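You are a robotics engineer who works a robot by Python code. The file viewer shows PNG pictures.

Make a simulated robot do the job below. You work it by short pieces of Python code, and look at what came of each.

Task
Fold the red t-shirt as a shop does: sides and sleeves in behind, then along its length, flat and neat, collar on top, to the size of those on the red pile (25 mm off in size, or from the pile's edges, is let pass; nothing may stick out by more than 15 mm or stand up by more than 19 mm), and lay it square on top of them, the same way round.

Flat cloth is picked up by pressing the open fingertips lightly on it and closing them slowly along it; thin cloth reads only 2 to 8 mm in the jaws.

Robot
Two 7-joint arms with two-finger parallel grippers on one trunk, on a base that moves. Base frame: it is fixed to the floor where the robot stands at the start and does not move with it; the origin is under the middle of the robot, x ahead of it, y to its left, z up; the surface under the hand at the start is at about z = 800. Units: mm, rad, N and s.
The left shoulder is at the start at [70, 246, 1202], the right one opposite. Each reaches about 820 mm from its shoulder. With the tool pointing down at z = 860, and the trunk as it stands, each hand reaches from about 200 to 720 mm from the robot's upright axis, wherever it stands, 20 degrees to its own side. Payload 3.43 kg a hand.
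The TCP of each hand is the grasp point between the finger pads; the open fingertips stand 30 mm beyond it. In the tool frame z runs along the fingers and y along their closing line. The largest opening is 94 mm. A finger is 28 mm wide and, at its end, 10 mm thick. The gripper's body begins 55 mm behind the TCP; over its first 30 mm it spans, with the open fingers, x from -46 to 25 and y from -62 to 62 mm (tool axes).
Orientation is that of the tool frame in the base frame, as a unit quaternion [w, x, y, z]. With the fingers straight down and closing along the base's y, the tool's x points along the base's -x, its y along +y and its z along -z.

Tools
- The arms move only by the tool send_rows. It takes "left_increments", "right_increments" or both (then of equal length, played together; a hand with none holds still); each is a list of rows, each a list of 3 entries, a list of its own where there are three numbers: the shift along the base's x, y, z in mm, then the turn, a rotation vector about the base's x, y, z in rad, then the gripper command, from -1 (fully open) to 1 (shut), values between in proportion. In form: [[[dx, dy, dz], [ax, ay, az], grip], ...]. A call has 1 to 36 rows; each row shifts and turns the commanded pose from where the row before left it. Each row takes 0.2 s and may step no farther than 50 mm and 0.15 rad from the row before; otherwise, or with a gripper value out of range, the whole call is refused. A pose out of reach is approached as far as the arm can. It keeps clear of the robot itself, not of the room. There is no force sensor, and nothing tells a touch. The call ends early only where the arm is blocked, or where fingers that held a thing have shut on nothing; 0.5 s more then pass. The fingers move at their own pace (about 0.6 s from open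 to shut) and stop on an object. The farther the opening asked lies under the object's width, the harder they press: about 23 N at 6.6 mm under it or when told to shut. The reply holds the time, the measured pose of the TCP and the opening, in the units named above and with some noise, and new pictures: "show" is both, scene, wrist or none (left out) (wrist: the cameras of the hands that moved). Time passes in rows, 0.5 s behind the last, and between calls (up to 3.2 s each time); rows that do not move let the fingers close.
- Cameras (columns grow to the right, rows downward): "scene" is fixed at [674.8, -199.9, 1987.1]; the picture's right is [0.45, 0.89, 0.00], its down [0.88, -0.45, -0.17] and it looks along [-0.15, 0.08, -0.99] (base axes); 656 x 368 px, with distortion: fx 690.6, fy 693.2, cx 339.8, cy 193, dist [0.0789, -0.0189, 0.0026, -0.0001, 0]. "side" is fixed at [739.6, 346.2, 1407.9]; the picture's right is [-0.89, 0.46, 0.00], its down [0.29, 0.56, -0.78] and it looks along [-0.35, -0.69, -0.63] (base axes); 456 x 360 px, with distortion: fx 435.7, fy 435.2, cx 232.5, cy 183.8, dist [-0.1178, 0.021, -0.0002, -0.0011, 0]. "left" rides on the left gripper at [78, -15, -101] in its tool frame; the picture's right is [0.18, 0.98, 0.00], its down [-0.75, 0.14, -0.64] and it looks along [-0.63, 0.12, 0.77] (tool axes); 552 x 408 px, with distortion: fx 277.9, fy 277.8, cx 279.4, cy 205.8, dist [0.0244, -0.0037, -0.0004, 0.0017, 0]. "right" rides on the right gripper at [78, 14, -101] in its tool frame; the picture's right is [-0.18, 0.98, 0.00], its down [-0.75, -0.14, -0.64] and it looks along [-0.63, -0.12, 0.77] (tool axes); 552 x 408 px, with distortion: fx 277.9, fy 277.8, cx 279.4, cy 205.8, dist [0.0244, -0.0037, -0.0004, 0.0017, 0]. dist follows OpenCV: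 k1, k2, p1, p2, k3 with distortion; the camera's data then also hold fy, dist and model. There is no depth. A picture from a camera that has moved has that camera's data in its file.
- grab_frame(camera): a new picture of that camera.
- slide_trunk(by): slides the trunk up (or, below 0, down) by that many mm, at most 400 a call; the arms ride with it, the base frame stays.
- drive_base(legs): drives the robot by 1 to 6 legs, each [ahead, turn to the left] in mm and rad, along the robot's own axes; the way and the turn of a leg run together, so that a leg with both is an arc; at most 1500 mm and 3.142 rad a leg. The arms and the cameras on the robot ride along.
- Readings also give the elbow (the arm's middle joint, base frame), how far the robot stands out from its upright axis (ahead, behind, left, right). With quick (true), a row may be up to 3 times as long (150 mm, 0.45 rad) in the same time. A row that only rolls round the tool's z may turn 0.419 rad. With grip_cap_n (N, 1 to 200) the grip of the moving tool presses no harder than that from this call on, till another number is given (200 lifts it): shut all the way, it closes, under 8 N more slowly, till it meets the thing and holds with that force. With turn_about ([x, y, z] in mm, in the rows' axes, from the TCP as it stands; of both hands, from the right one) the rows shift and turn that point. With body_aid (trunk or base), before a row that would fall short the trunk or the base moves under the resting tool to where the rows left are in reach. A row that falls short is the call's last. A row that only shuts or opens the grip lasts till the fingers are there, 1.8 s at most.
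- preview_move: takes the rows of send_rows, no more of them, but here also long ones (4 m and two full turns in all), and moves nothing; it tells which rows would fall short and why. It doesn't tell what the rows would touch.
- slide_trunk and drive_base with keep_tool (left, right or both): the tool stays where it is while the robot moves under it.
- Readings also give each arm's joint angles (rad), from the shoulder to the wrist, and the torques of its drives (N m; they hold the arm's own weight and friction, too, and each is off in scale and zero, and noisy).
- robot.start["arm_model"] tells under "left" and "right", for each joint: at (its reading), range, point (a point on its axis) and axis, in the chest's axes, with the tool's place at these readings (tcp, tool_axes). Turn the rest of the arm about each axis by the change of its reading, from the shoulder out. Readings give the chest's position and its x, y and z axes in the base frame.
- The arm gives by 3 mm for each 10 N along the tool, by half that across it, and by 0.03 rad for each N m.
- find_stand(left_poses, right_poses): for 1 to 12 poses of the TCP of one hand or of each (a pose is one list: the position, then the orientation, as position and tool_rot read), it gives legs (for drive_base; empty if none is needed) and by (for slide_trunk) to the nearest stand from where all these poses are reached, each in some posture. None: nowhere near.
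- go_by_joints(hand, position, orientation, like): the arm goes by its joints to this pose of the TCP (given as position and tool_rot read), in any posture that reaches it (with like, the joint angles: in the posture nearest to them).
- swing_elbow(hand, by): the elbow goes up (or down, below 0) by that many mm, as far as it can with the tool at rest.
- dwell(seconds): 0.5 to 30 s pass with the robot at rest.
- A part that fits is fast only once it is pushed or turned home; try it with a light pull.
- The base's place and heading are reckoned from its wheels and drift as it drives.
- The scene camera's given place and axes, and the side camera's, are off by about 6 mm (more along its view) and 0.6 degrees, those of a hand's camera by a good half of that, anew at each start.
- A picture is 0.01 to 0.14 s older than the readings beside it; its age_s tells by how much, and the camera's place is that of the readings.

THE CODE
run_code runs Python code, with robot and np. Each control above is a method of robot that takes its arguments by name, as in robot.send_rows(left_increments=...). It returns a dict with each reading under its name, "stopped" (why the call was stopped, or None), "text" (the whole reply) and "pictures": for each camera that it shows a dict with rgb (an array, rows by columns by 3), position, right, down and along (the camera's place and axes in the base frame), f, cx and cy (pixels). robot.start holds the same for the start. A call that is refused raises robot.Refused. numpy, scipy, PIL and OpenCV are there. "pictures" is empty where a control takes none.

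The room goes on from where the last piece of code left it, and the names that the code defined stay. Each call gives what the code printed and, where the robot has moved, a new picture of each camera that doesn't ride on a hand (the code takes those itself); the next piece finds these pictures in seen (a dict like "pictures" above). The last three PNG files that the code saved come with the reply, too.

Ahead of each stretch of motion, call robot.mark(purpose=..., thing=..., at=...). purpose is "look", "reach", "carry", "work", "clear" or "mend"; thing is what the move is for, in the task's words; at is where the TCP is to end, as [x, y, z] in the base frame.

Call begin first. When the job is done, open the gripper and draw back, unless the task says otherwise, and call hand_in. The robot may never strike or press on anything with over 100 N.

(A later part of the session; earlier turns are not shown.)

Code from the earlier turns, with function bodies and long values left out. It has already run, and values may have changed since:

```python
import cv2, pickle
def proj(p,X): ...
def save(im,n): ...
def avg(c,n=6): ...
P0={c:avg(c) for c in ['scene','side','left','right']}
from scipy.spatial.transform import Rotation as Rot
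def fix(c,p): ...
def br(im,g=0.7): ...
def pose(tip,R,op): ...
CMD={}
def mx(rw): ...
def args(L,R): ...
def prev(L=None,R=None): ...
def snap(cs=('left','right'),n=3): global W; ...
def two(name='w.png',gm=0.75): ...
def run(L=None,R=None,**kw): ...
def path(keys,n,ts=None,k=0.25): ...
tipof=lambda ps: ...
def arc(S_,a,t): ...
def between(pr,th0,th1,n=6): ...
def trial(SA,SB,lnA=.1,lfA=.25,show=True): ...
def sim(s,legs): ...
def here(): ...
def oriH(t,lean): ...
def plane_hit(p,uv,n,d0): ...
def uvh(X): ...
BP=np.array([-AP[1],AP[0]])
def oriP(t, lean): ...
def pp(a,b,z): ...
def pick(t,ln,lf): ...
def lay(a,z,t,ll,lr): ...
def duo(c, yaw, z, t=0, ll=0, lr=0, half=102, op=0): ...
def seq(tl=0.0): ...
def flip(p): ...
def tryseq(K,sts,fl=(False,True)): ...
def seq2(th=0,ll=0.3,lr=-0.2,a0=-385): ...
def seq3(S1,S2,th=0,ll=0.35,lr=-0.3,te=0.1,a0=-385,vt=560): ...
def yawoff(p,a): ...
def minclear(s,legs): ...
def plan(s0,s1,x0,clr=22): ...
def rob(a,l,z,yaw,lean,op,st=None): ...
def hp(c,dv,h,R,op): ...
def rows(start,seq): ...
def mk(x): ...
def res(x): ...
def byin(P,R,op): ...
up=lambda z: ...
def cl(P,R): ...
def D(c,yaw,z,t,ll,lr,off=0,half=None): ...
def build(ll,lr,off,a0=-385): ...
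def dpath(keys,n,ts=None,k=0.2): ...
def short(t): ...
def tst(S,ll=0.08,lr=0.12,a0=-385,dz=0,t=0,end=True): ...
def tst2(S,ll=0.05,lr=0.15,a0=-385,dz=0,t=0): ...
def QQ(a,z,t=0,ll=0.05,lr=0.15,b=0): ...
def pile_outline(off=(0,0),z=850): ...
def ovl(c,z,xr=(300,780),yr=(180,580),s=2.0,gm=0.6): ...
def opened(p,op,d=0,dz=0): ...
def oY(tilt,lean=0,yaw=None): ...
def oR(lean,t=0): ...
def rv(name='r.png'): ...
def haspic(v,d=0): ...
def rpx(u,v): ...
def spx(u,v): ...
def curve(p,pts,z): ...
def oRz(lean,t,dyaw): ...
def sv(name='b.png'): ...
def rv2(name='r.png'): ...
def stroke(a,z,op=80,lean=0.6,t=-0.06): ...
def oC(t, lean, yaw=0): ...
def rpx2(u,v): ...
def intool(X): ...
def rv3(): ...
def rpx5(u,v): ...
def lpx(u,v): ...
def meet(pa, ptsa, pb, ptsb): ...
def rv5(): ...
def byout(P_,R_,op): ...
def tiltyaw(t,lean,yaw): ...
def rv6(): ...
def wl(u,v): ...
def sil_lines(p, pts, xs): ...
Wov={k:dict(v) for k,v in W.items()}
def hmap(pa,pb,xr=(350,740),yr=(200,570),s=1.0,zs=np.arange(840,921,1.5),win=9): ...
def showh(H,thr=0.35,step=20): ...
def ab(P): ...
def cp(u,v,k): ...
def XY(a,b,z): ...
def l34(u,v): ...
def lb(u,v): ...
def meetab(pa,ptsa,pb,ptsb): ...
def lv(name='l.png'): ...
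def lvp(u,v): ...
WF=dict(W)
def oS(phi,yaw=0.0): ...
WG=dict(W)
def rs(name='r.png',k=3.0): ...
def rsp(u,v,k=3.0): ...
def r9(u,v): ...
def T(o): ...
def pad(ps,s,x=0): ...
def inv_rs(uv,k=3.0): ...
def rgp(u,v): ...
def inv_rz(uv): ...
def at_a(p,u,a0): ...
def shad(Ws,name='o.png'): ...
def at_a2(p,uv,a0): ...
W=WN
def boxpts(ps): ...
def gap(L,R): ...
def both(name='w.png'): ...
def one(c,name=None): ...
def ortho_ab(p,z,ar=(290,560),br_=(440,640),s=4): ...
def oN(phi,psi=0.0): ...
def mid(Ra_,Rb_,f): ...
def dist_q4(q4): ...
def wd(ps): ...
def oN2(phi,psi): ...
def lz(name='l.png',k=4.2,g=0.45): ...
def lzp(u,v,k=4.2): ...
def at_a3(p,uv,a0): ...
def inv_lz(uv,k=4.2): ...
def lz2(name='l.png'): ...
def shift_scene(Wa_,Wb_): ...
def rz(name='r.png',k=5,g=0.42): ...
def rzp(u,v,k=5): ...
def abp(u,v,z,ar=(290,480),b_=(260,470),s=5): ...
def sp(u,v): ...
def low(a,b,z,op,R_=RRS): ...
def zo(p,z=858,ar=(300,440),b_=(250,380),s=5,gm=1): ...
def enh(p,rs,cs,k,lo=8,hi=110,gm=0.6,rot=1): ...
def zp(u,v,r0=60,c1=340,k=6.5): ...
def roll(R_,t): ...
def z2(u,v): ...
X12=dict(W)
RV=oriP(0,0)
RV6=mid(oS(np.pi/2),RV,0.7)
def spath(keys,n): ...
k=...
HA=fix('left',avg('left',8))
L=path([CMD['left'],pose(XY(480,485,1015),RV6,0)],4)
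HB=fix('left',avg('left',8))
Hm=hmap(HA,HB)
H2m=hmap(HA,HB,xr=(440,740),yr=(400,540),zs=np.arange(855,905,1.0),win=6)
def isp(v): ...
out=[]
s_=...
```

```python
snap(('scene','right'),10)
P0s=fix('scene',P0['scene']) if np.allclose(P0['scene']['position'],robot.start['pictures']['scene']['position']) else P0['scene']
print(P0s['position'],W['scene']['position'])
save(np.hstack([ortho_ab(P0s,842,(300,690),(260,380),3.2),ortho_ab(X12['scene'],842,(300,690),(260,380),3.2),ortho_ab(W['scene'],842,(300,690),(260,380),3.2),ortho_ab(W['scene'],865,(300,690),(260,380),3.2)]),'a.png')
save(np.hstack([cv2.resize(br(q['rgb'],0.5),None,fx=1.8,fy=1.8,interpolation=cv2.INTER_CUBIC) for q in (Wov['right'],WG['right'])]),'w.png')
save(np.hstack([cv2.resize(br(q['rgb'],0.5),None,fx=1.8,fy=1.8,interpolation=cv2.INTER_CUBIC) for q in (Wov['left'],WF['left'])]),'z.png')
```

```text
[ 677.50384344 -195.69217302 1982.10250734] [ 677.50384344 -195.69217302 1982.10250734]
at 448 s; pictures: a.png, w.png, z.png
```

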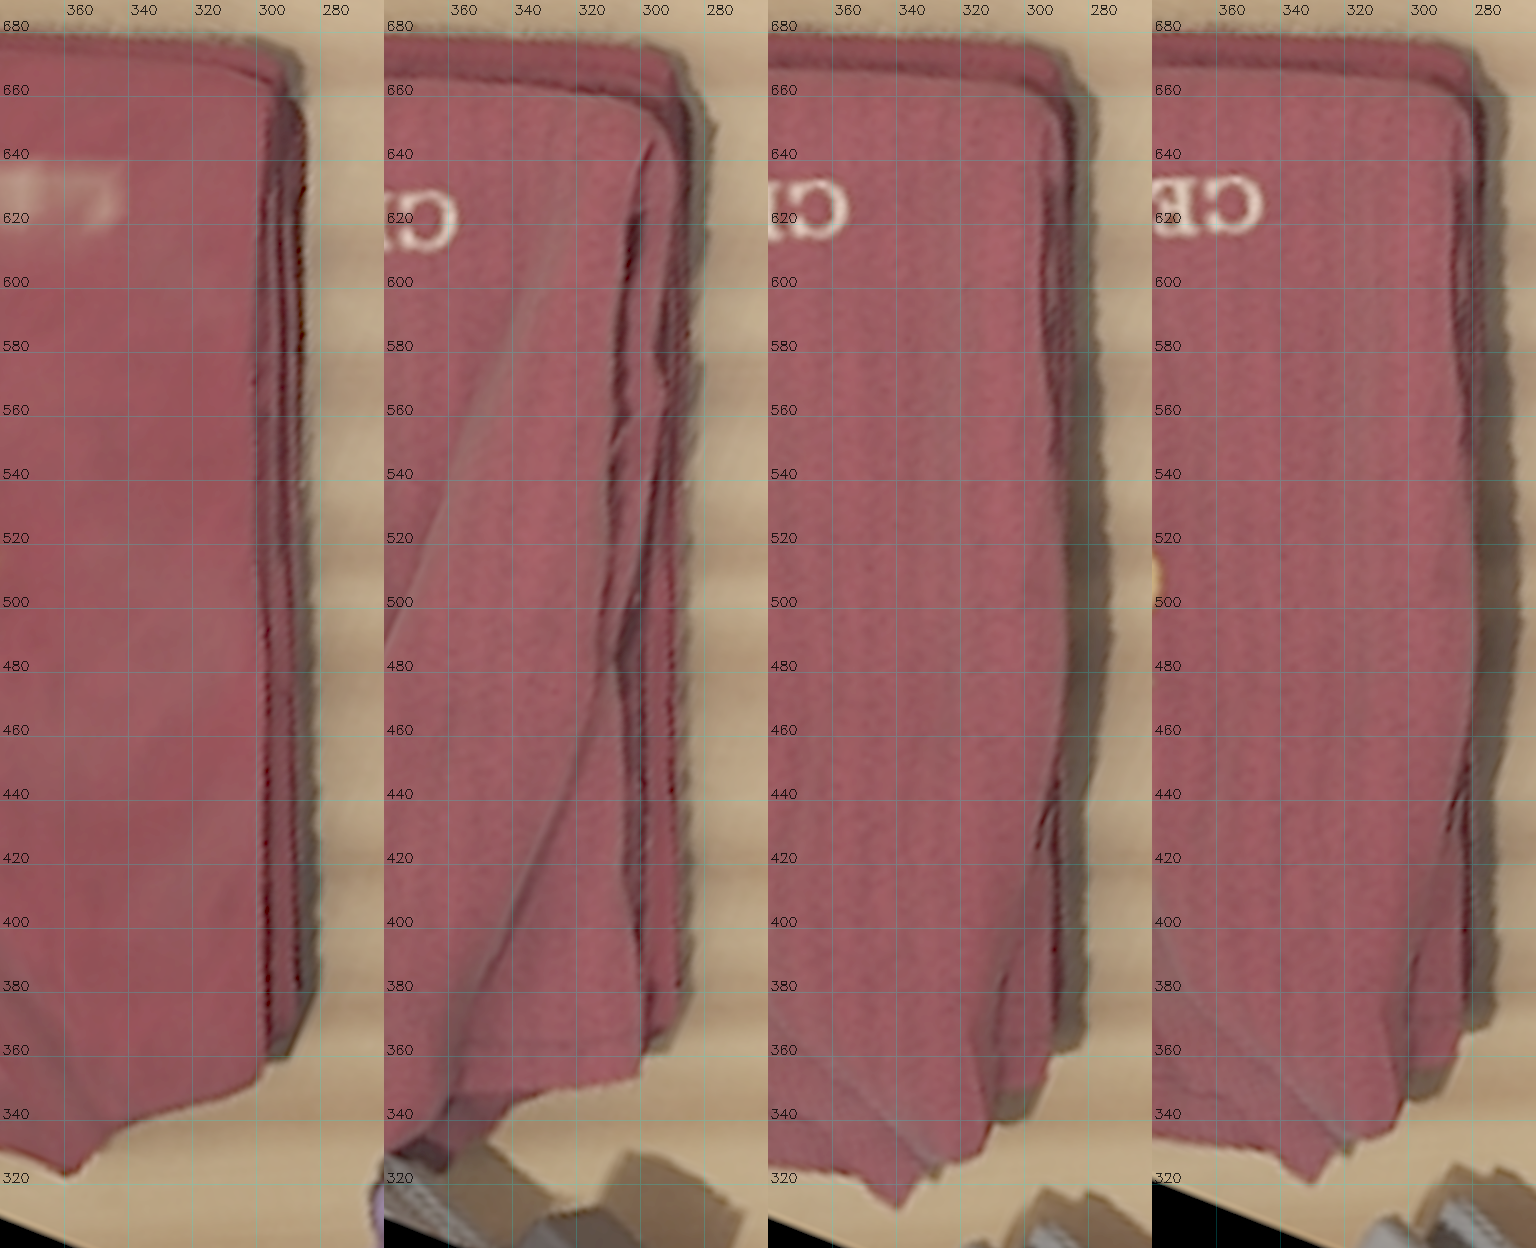

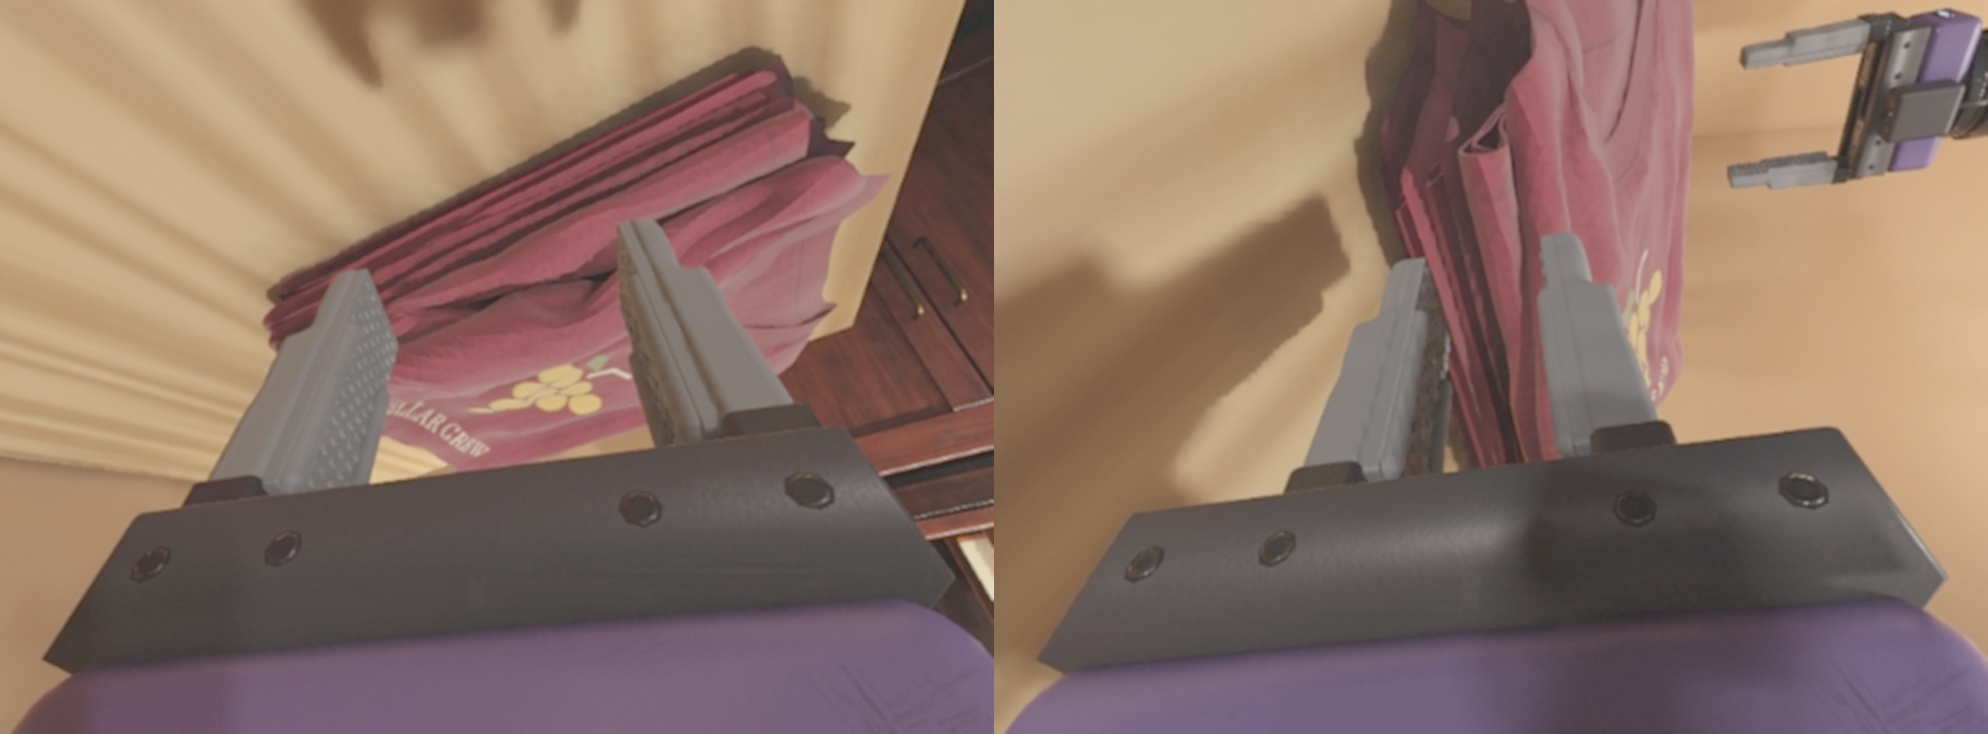

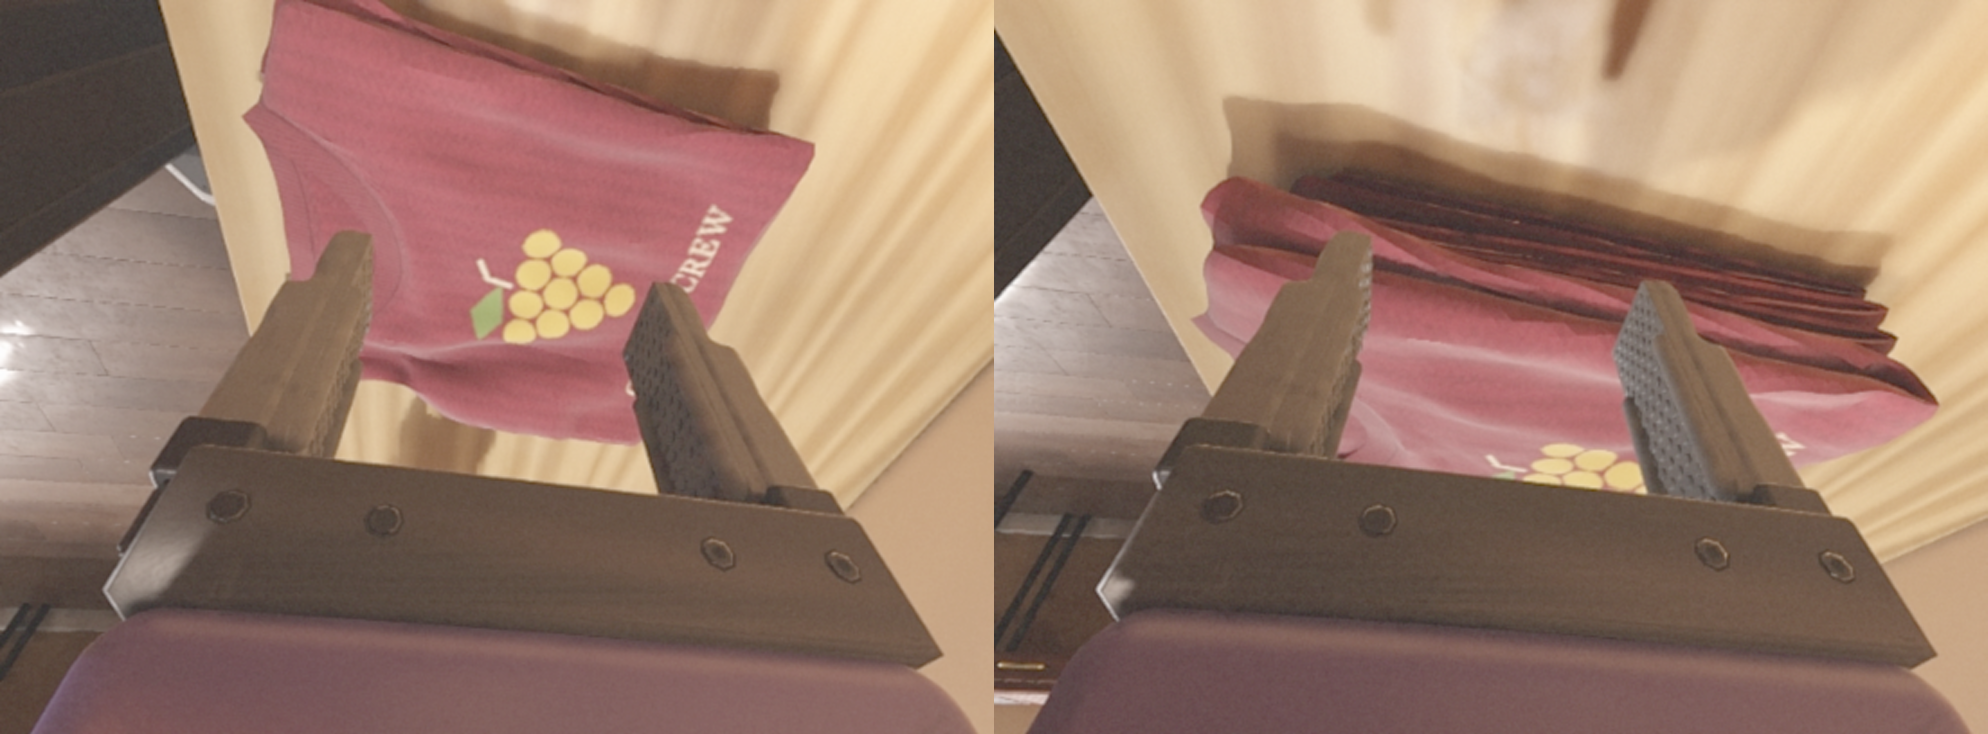

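```python
RS2=oS(np.pi/2)
k=[CMD['right'],pose(XY(318,275,905),oN(0.75,-1.3),55),pose(XY(365,268,940),oN(1.2,-1.52),80),pose(XY(412,271,965),RS2,90)]
R=spath(k,13); print(gap([CMD['left']]*13,R))
robot.mark(purpose='mend',thing='red t-shirt',at=R[-1][0].tolist())
run(None,R); snap(('right','scene'),10); X18=dict(W); print(ab(W['right']['position']),W['right']['position'][2])
save(np.hstack([ortho_ab(W['right'],z,(300,690),(240,420),3.2) for z in (865,840)]),'a.png'); one('right','r.png')
```

```text
[265, 260, 245, 229, 213, 195, 177, 159, 142, 124, 105, 90, 84]
t 454.8 stopped None base [88.9, 360.3, -0.106] chest [86.9, 362.2, 1254.4]
left [532.5, 427.2, 1045.7] err [ 0.8 -0.5  0.7] roterr [ 0.001 -0.003  0.002] open 0.0 q [2.655, -0.197, 0.293, 1.998, 0.234, -0.721, -0.602] tau [10.92, 5.0, -0.07, -5.13, 0.03, 0.0, 0.06] elb [333.0, 517.0, 1490.0]
right [439.6, 224.0, 995.2] err [-0.4  1.3  0.2] roterr [ 0.     0.    -0.003] open 89.4 q [2.588, -0.141, 0.431, 2.203, -0.176, -0.459, 0.833] tau [10.82, 3.25, 0.43, -3.28, 0.09, 0.04, 0.03] elb [307.0, 143.0, 1483.0]
[336.7 286.2] 1094.7636871821867
at 455 s; pictures: scene, side, a.png, r.png
```

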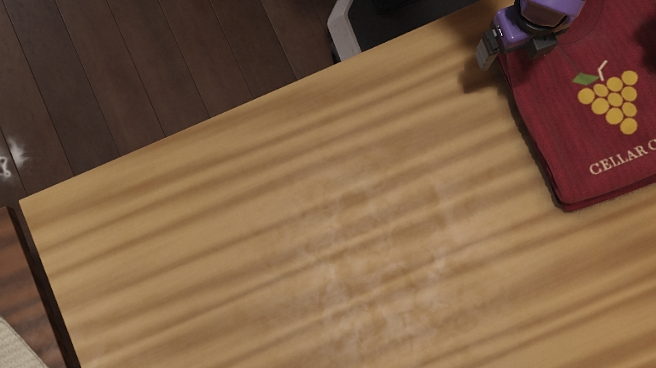

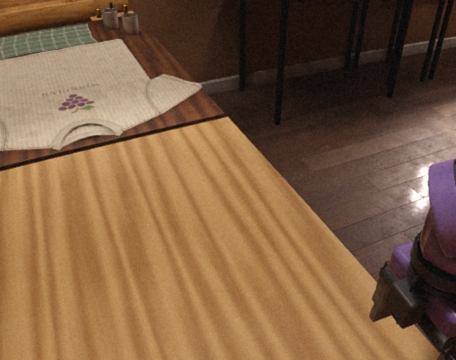

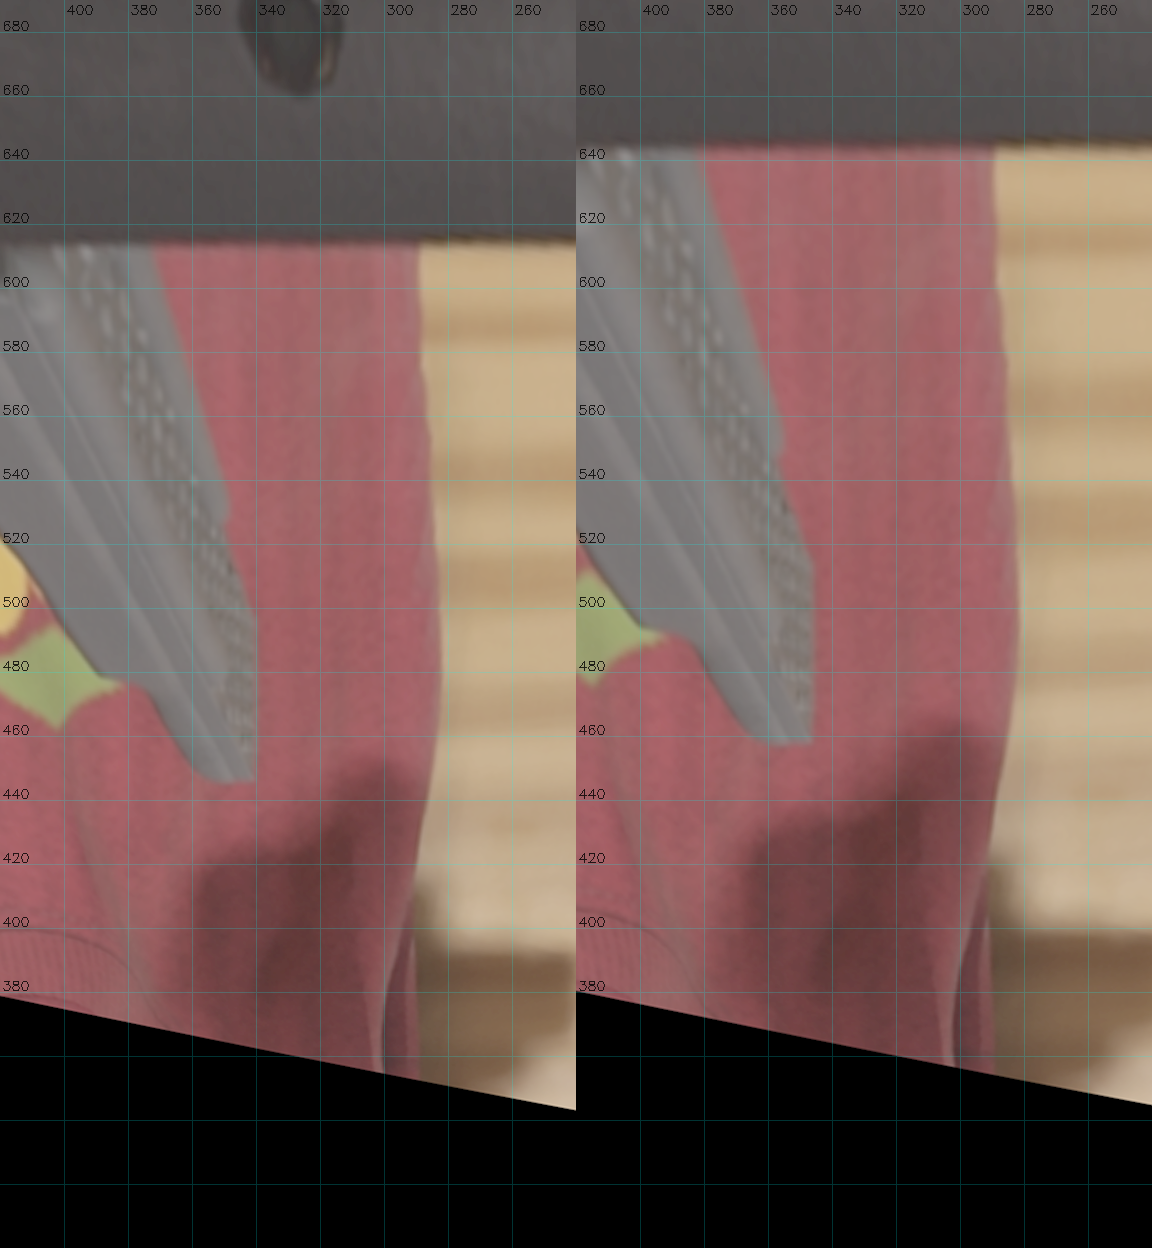

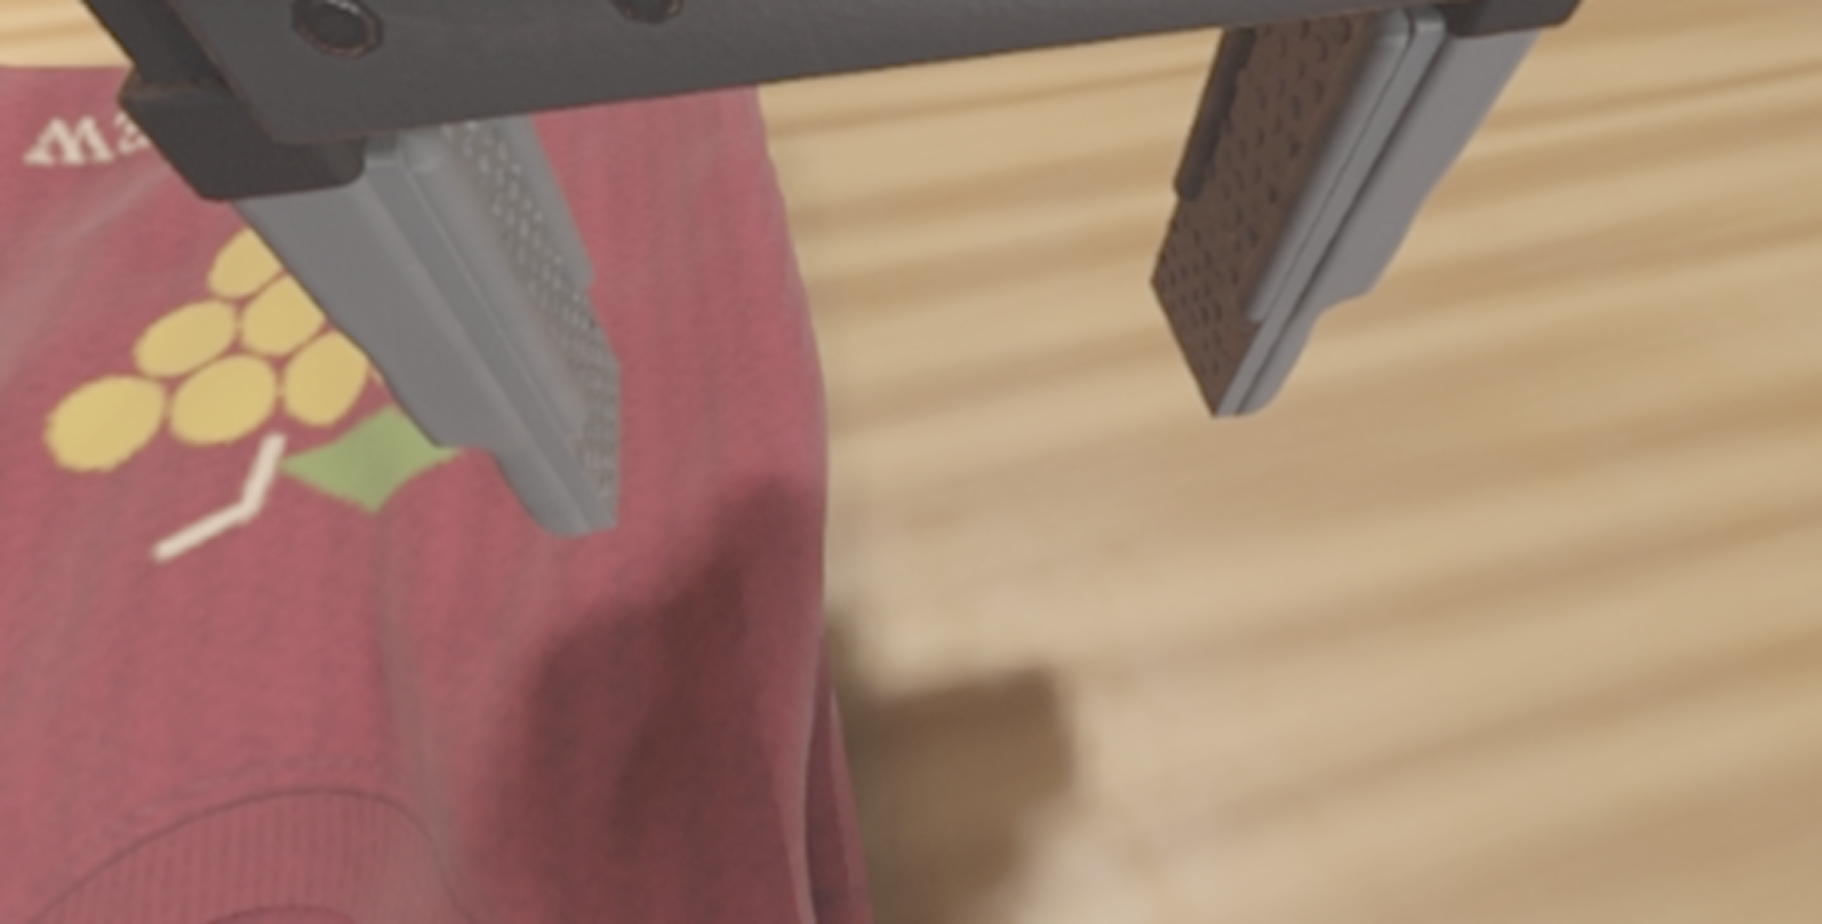

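```python
L=path([CMD['left'],pose(XY(540,535,955),mid(RV6,RV,0.7),32),pose(XY(568,556,908),RV,38)],7,ts=[0,0.55,1])
R=path([CMD['right'],pose(XY(395,320,925),RS2,25),pose(XY(383,343,895),RS2,0)],7,ts=[0,0.55,1])
L+=path([L[-1],pose(XY(568,551,864),RV,38)],4); R+=path([R[-1],pose(XY(383,341,857),RS2,0)],4)
L+=[L[-1]]; R+=[R[-1]]
L+=path([L[-1],pose(XY(568,551,900),RV,38),pose(XY(580,548,965),RV,38)],5,ts=[0,0.5,1]); R+=path([R[-1],pose(XY(383,341,890),RS2,0),pose(XY(385,300,950),RS2,60)],5,ts=[0,0.45,1])
print(gap(L,R))
robot.mark(purpose='mend',thing='red t-shirt',at=L[11][0].tolist())
run(L,R); snap(('left','right','scene'),8); X19=dict(W)
save(np.hstack([ortho_ab(HA,865,(300,690),(480,620),3.2),ortho_ab(W['left'],865,(300,690),(480,620),3.2),ortho_ab(W['right'],860,(300,690),(260,400),3.2)]),'a.png'); two('w.png',0.6)
```

```text
[85, 91, 100, 110, 120, 128, 130, 130, 129, 128, 127, 127, 127, 127, 133, 154, 165]
t 459.4 stopped None base [88.9, 360.3, -0.106] chest [87.3, 362.6, 1253.2]
left [639.4, 478.9, 995.8] err [ 1.2 -0.1  0.8] roterr [-0.005 -0.007  0.003] open 36.6 q [2.297, 0.002, 0.192, 1.62, -0.016, -0.803, -1.063] tau [14.48, 2.14, 1.56, -5.74, 0.15, -0.08, 0.08] elb [417.0, 568.0, 1424.0]
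right [416.3, 256.2, 980.1] err [-0.1  1.6  0.1] roterr [ 0.     0.002 -0.005] open 59.4 q [2.393, 0.066, 0.628, 2.224, -0.867, -0.625, 1.581] tau [10.99, 3.03, 3.35, -2.68, 0.19, -0.07, 0.02] elb [343.0, 84.0, 1449.0]
at 459 s; pictures: scene, side, a.png, w.png
```

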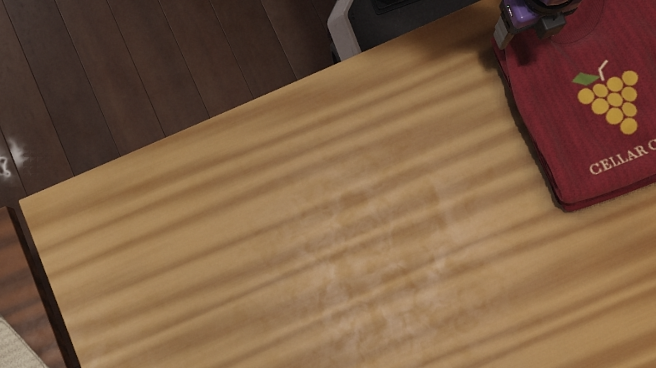

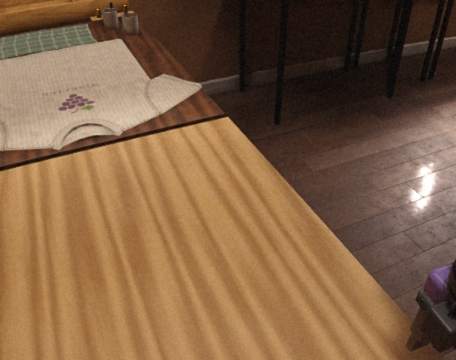

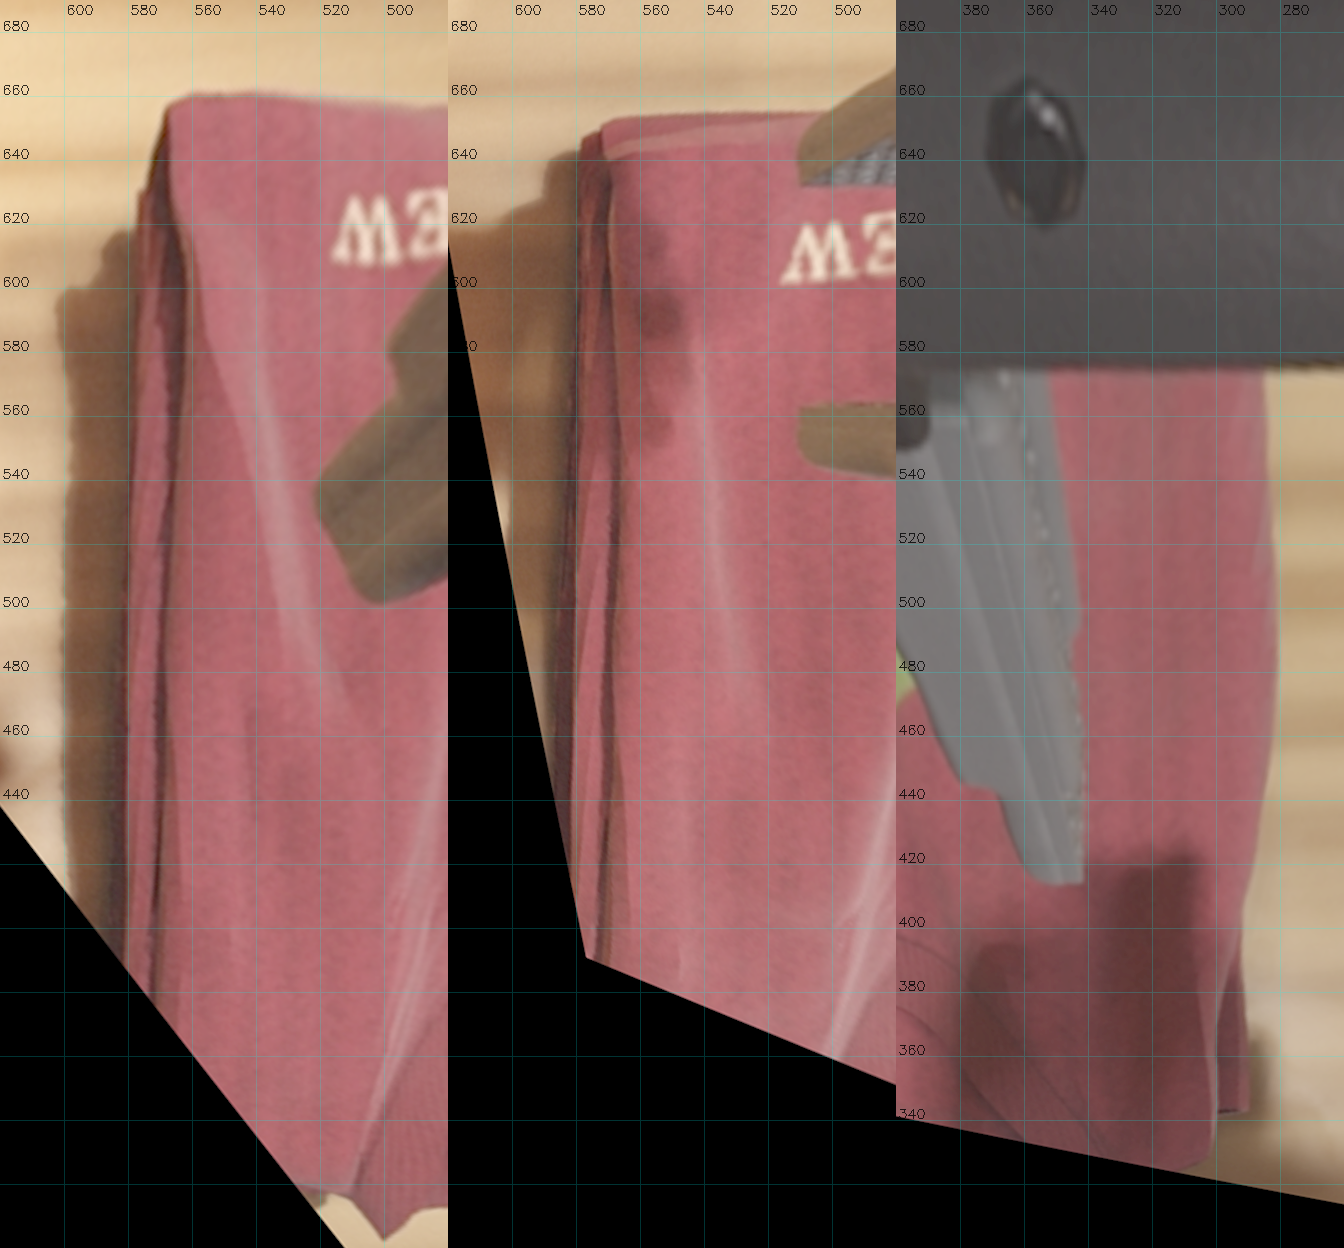

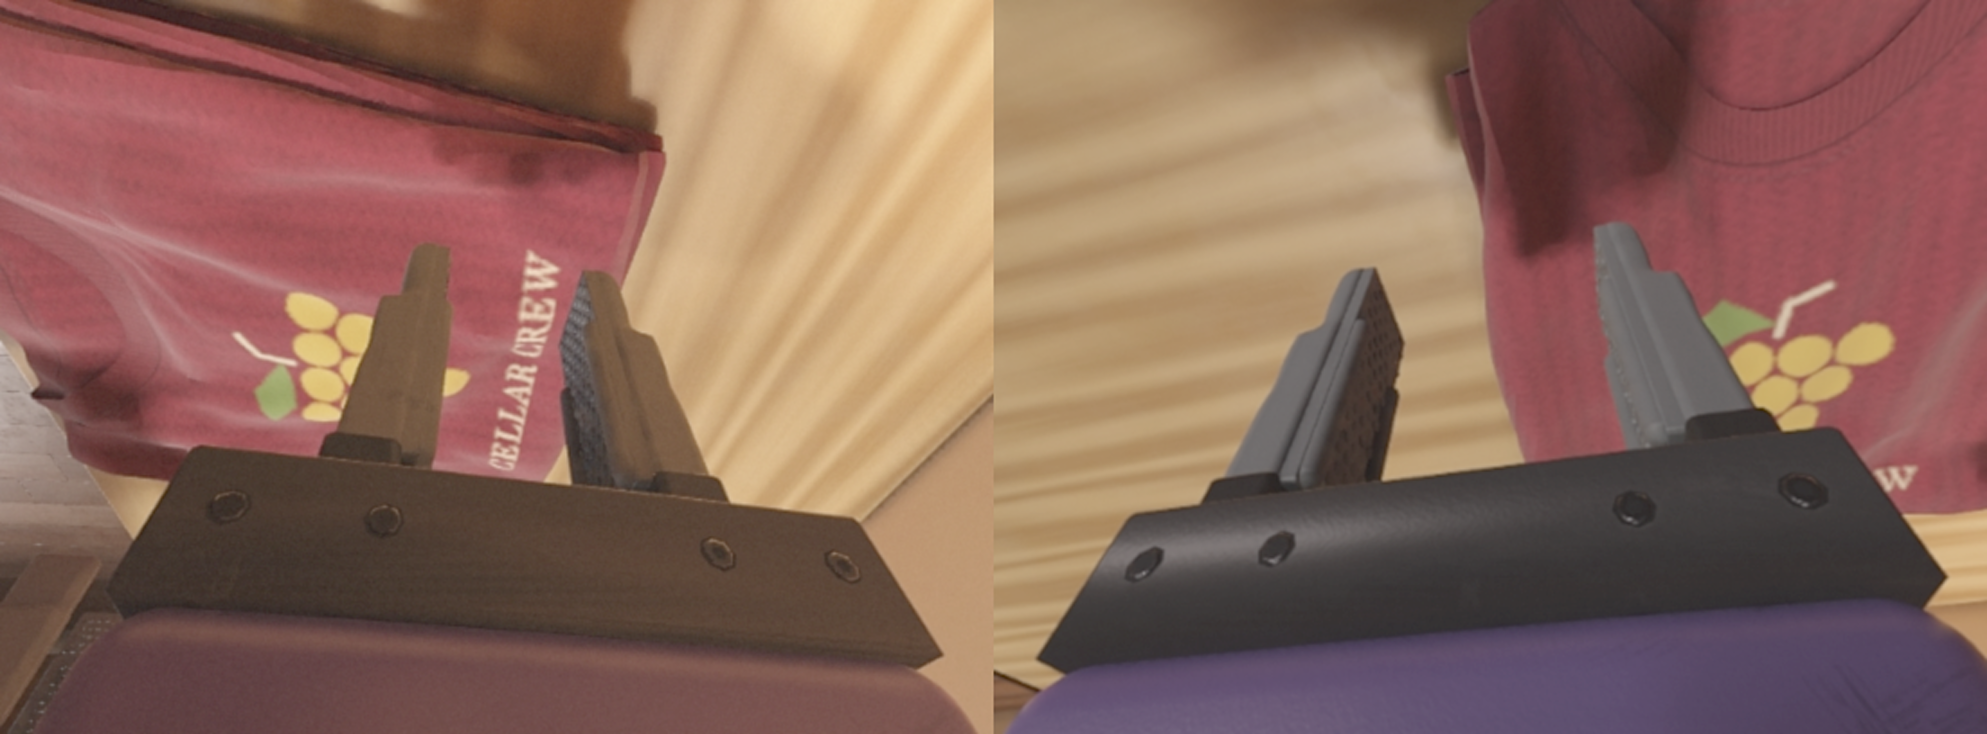

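```python
def pat(a,b,z,db=-4,da=0,op=38,zh=903,R_=RV):
    A=pose(XY(a,b,zh),R_,op); B=pose(XY(a+da,b+db,z),R_,op); C=pose(XY(a+da,b+db,zh),R_,op); return A,path([A,B],4)+[B]+path([B,C],3),C
A1,P1_,C1=pat(609,547,862,-3,-1); A2,P2_,C2=pat(480,542,862,-4)
L=path([CMD['left'],A1],3)+P1_+path([C1,pose(XY(545,543,912),RV,38),A2],4)+P2_+path([C2,pose(XY(486,545,960),RV,38),pose(XY(500,560,1020),RV,38)],4)
print(len(L),gap(L,[CMD['right']]*len(L))[::3])
robot.mark(purpose='mend',thing='red t-shirt',at=P2_[3][0].tolist())
run(L); HA2=fix('left',avg('left',10))
L=path([CMD['left'],pose(XY(502,500,1030),RV,38)],3); print(gap(L,[CMD['right']]*3))
robot.mark(purpose='look',thing='red t-shirt',at=L[-1][0].tolist())
run(L); HB2=fix('left',avg('left',10))
save(cv2.resize(br(np.hstack([HA2['rgb'],HB2['rgb']]),0.6),None,fx=1.8,fy=1.8,interpolation=cv2.INTER_CUBIC),'w.png')
showh(hmap(HA2,HB2)); showh(hmap(HA2,HB2,xr=(400,740),yr=(400,540),zs=np.arange(855,905,1.0),win=6),0.35,10)
save(np.hstack([ortho_ab(q,865,(290,690),(470,620),3.2) for q in (HA2,HB2)]),'a.png')
```

```text
27 [169, 180, 180, 178, 144, 134, 133, 130, 137]
t 465.4 stopped None base [88.9, 360.3, -0.106] chest [87.0, 362.0, 1253.4]
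left [561.0, 498.7, 1050.5] err [ 0.9 -1.2  0.5] roterr [-0.    -0.003  0.   ] open 36.6 q [2.618, 0.044, 0.192, 1.995, -0.03, -0.749, -1.056] tau [12.17, 2.04, 1.14, -5.69, 0.11, -0.08, 0.08] elb [353.0, 587.0, 1490.0]
right [416.2, 255.7, 980.1] err [-0.2  1.1  0.1] roterr [ 0.     0.002 -0.005] open 59.4 q [2.393, 0.066, 0.628, 2.222, -0.867, -0.625, 1.581] tau [11.08, 2.45, 3.12, -2.51, 0.11, 0.02, 0.09] elb [343.0, 84.0, 1450.0]
[136, 110, 94]
t 466.7 stopped None base [88.9, 360.3, -0.106] chest [87.0, 362.2, 1253.5]
left [556.3, 439.1, 1060.9] err [ 1.  -1.   0.9] roterr [ 0.001 -0.004  0.   ] open 36.6 q [2.616, -0.058, 0.309, 1.932, 0.042, -0.806, -0.937] tau [11.85, 4.2, 0.93, -5.78, 0.08, 0.0, 0.0] elb [349.0, 555.0, 1488.9]
right [416.2, 255.9, 980.1] err [-0.2  1.3  0.1] roterr [-0.     0.    -0.003] open 59.4 q [2.393, 0.065, 0.628, 2.222, -0.867, -0.625, 1.581] tau [10.94, 3.13, 3.22, -2.51, 0.09, -0.02, 0.04] elb [343.0, 84.0, 1450.0]
   x 550 530 510 490 470 450 430 410 390 370 350 330 310 290 270 250 230 210
 720   .   .   .  64  56  40   .   .  76   .   .   .  86  76   .   .  40   .
 700   .   .   .  80  80  79  77  77  77  77  70 107   .   .   .  40  40   .
 680   .   .   .  83  83  82  80  79  74 103   .   .   .   .  56  41   .   .
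 660   .   .   .  79  80  79  79  77  73   .   .   .   .   .   .   .  40   .
 640   .   .   .  77  74  74  70   .   .   .  70   .  86   .   .   .   .   .
 620   .   .   .  79  74  74  70   .   .   .  70   .   .   .   .   .   .   .
 600   .   .   .   .  76  76  80  76  74  80  76  70  67  70  67  68  64  53
 580   .   .   .  79  74  77  82  77  76  79  79  73  70  68  67  71   .   .
 560   .   .   .  77  73  77  82  77  76  76  77  74  70  68  68  70   .  52
 540   .   .   .  77  76  76  83  77  76  74  77  74  70  70  70  71   .   .
 520   .   .   .  73  77  76   .  88   .   .  74  74 116 101  79  67  53  40
 500   .   .   .   .  80  80  74   .   .   .   .   .   .   .   .   .  56  44
 480   .   .   .  79  79  79  71  70   .   .   .   .   .   .   .   .   .   .
 460   .   .   .  73  74  71  65  67  70  68  62   .   .   .   .   .   .   .
 440   .   .   .  65  70  67  61  58  58  56  58  65  77  74   .   .   .   .
 420   .   .   .   .  68  64  56  53  53  53  56  76  74  73  74   .   .   .
 400   .   .   .   .  64  61  56  55  56  56  53  70  70  70  74   .   .   .
 380   .   .   .   .  61  62  59  56  59  56  56  64  65  73  70  43   .   .
 360   .   .   .   .   .   .   .   .   .  53  50  55  58  67  64  62   .  94
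   x 520 510 500 490 480 470 460 450 440 430 420 410
 720   .   .   .  64  56  55  55  55   .   .   .   .
 710   .   .   .  69  68  64  60  60  65  64  61  64
 700   .   .  65  78  78  76  74  78  75  75  74  77
 690   .   .   .  85  84  83  82  82  81  81  81  79
 680   .   .  70  83  84  84  83  82  81  81  81  79
 670   .   .  71  82  83  84  83  81  80  80  80  79
 660   .   .  70  80  79  80  80  78   .  79  79  78
 650   .   .  65  79  76  76  76  76  76  77  80  78
 640   .   .  95  79  76  75  75  75  72  68   .  94
 630   .   .  97  80  75  74  74  75  72  67  59   .
 620   .   .  83  81  76  74  74  76  72  67  60   .
 610   .   .  84  82  77  76  75  76  75  75  77   .
 600   .   .  83   .   .   .  77  76  79  80  80  74
 590   .   .  83   .   .   .  75  76  81  82  80  76
 580   .   .  71  81  78   .  72  76  82  82  81  77
 570   .   .  55  79  77  72  72  77  81  84  81  76
 560   .   .  55  78  76  72  69  78  81  84  80  76
 550   .   .   .  79  77  73  69  78  83  83  80  78
 540   .   .  81  79  77  76  74  75  75  83  80  78
 530   .   .   .  76  76   .  77  74  68   .  86  75
 520   .   .   .  68   .   .  79  76  71   . 100   .
 510   .   .   .   .  81  78  83  81   .   .  98   .
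 500   .   .   .   .  79  80  84  81  78  75   .   .
 490   .   .   .   .  78  80  83  81  76  73  71  67
 480   .   .   .  80  78  79  83  80  74  71  69  69
 470   .   .   .  76  76  77  79  77  70  67  66  69
 460   .   .   .  70  73  74  76  73  67  65  64  67
 450   .   .   .  66  71  72  73  71  66  62  61  62
 440   .   .   .  62  70  70  71  67  62  60  57  57
 430   .   .   .  57  70  69  69  65  60  57  55  55
 420   .   .   .  81  72  69  67  64  59  55  55  55
 410   .   .   .  74  68  67  65  62  59  56  55  55
at 467 s; pictures: scene, side, w.png, a.png
```

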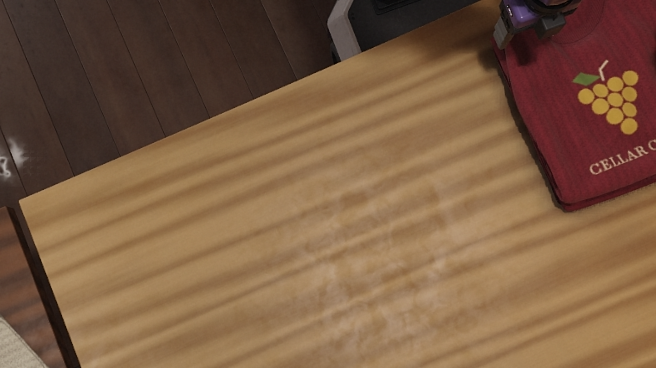

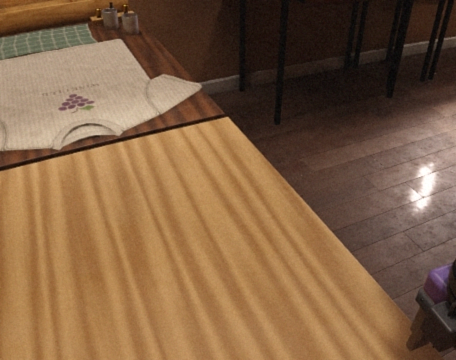

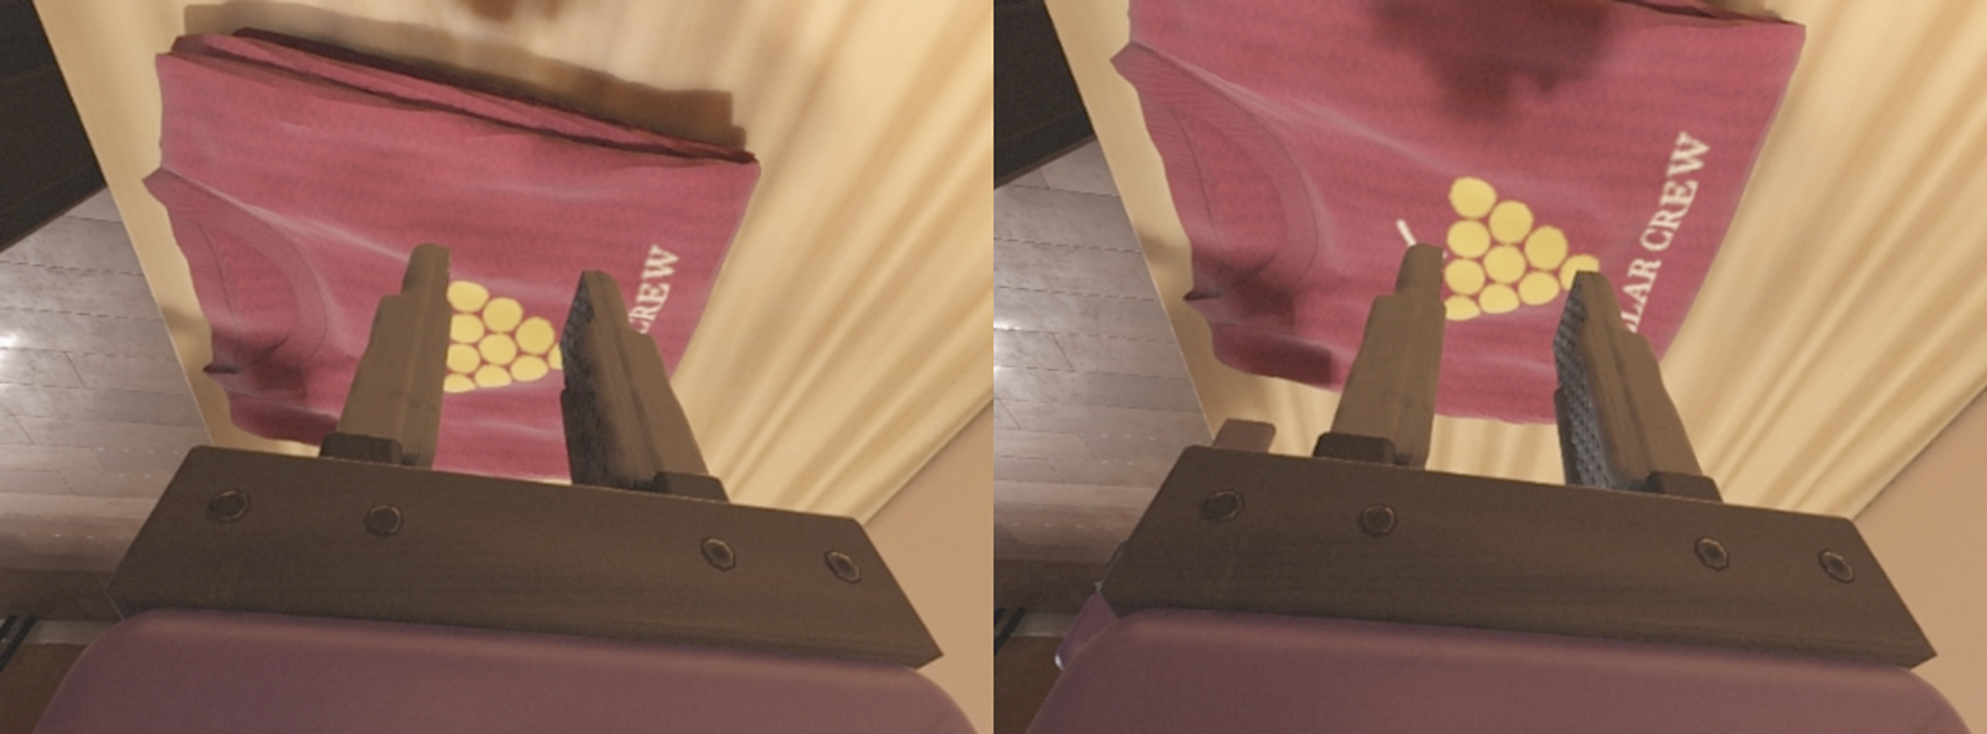

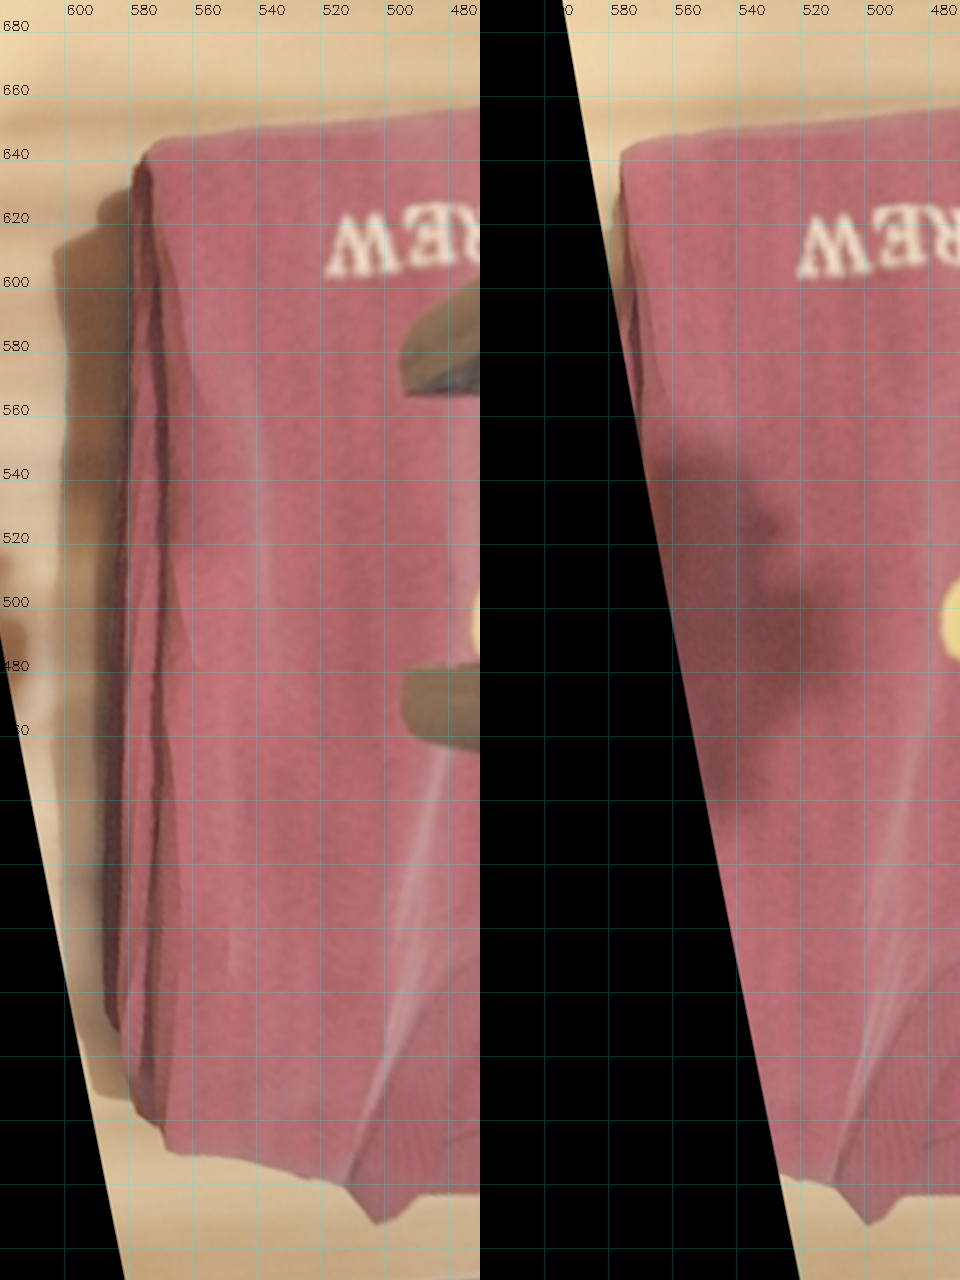

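```python
RPU=oriP(0.22,0.22); RPI=Rot.from_rotvec(np.r_[-0.25*BP,0])*oS(np.pi/2-0.15)
print(np.round(RPU.apply([0,0,-1]),2),np.round(RPI.apply([0,0,-1]),2))
kL=[CMD['left'],pose(XY(505,400,965),mid(RV,RPU,0.6),40),pose(XY(492,285,905),RPU,40),pose(XY(488,258,875),RPU,40),pose(XY(488,258,853),RPU,40)]
L=path(kL,13,ts=[0,0.33,0.68,0.85,1],k=0.15)
R=path([CMD['right'],pose(XY(368,322,905),RPI,10),pose(XY(366,332,885),RPI,0),pose(XY(366,332,859),RPI,0)],13,ts=[0,0.45,0.7,1])
L2=path([L[-1],pose(XY(488,298,854),RPU,40)],5); R2=[R[-1]]*5
print(gap(L+L2,R+R2)); prev(L+L2,R+R2)
print([np.round(np.r_[ab(pad(L[-1],s,x)),pad(L[-1],s,x)[2]]) for s in(-1,1) for x in(-14,14)])
```

```text
[0.24 0.19 0.95] [-0.26 -0.12  0.96]
[89, 74, 65, 64, 71, 73, 67, 63, 58, 56, 54, 54, 54, 55, 55, 55, 56, 57]
{'left_increments': (np.float64(35.7), np.float64(0.053)), 'right_increments': (np.float64(13.0), np.float64(0.079))} every row is in reach
[array([469., 244., 860.]), array([468., 272., 854.]), array([508., 244., 852.]), array([507., 272., 846.])]
at 467 s; pictures: scene, side
```

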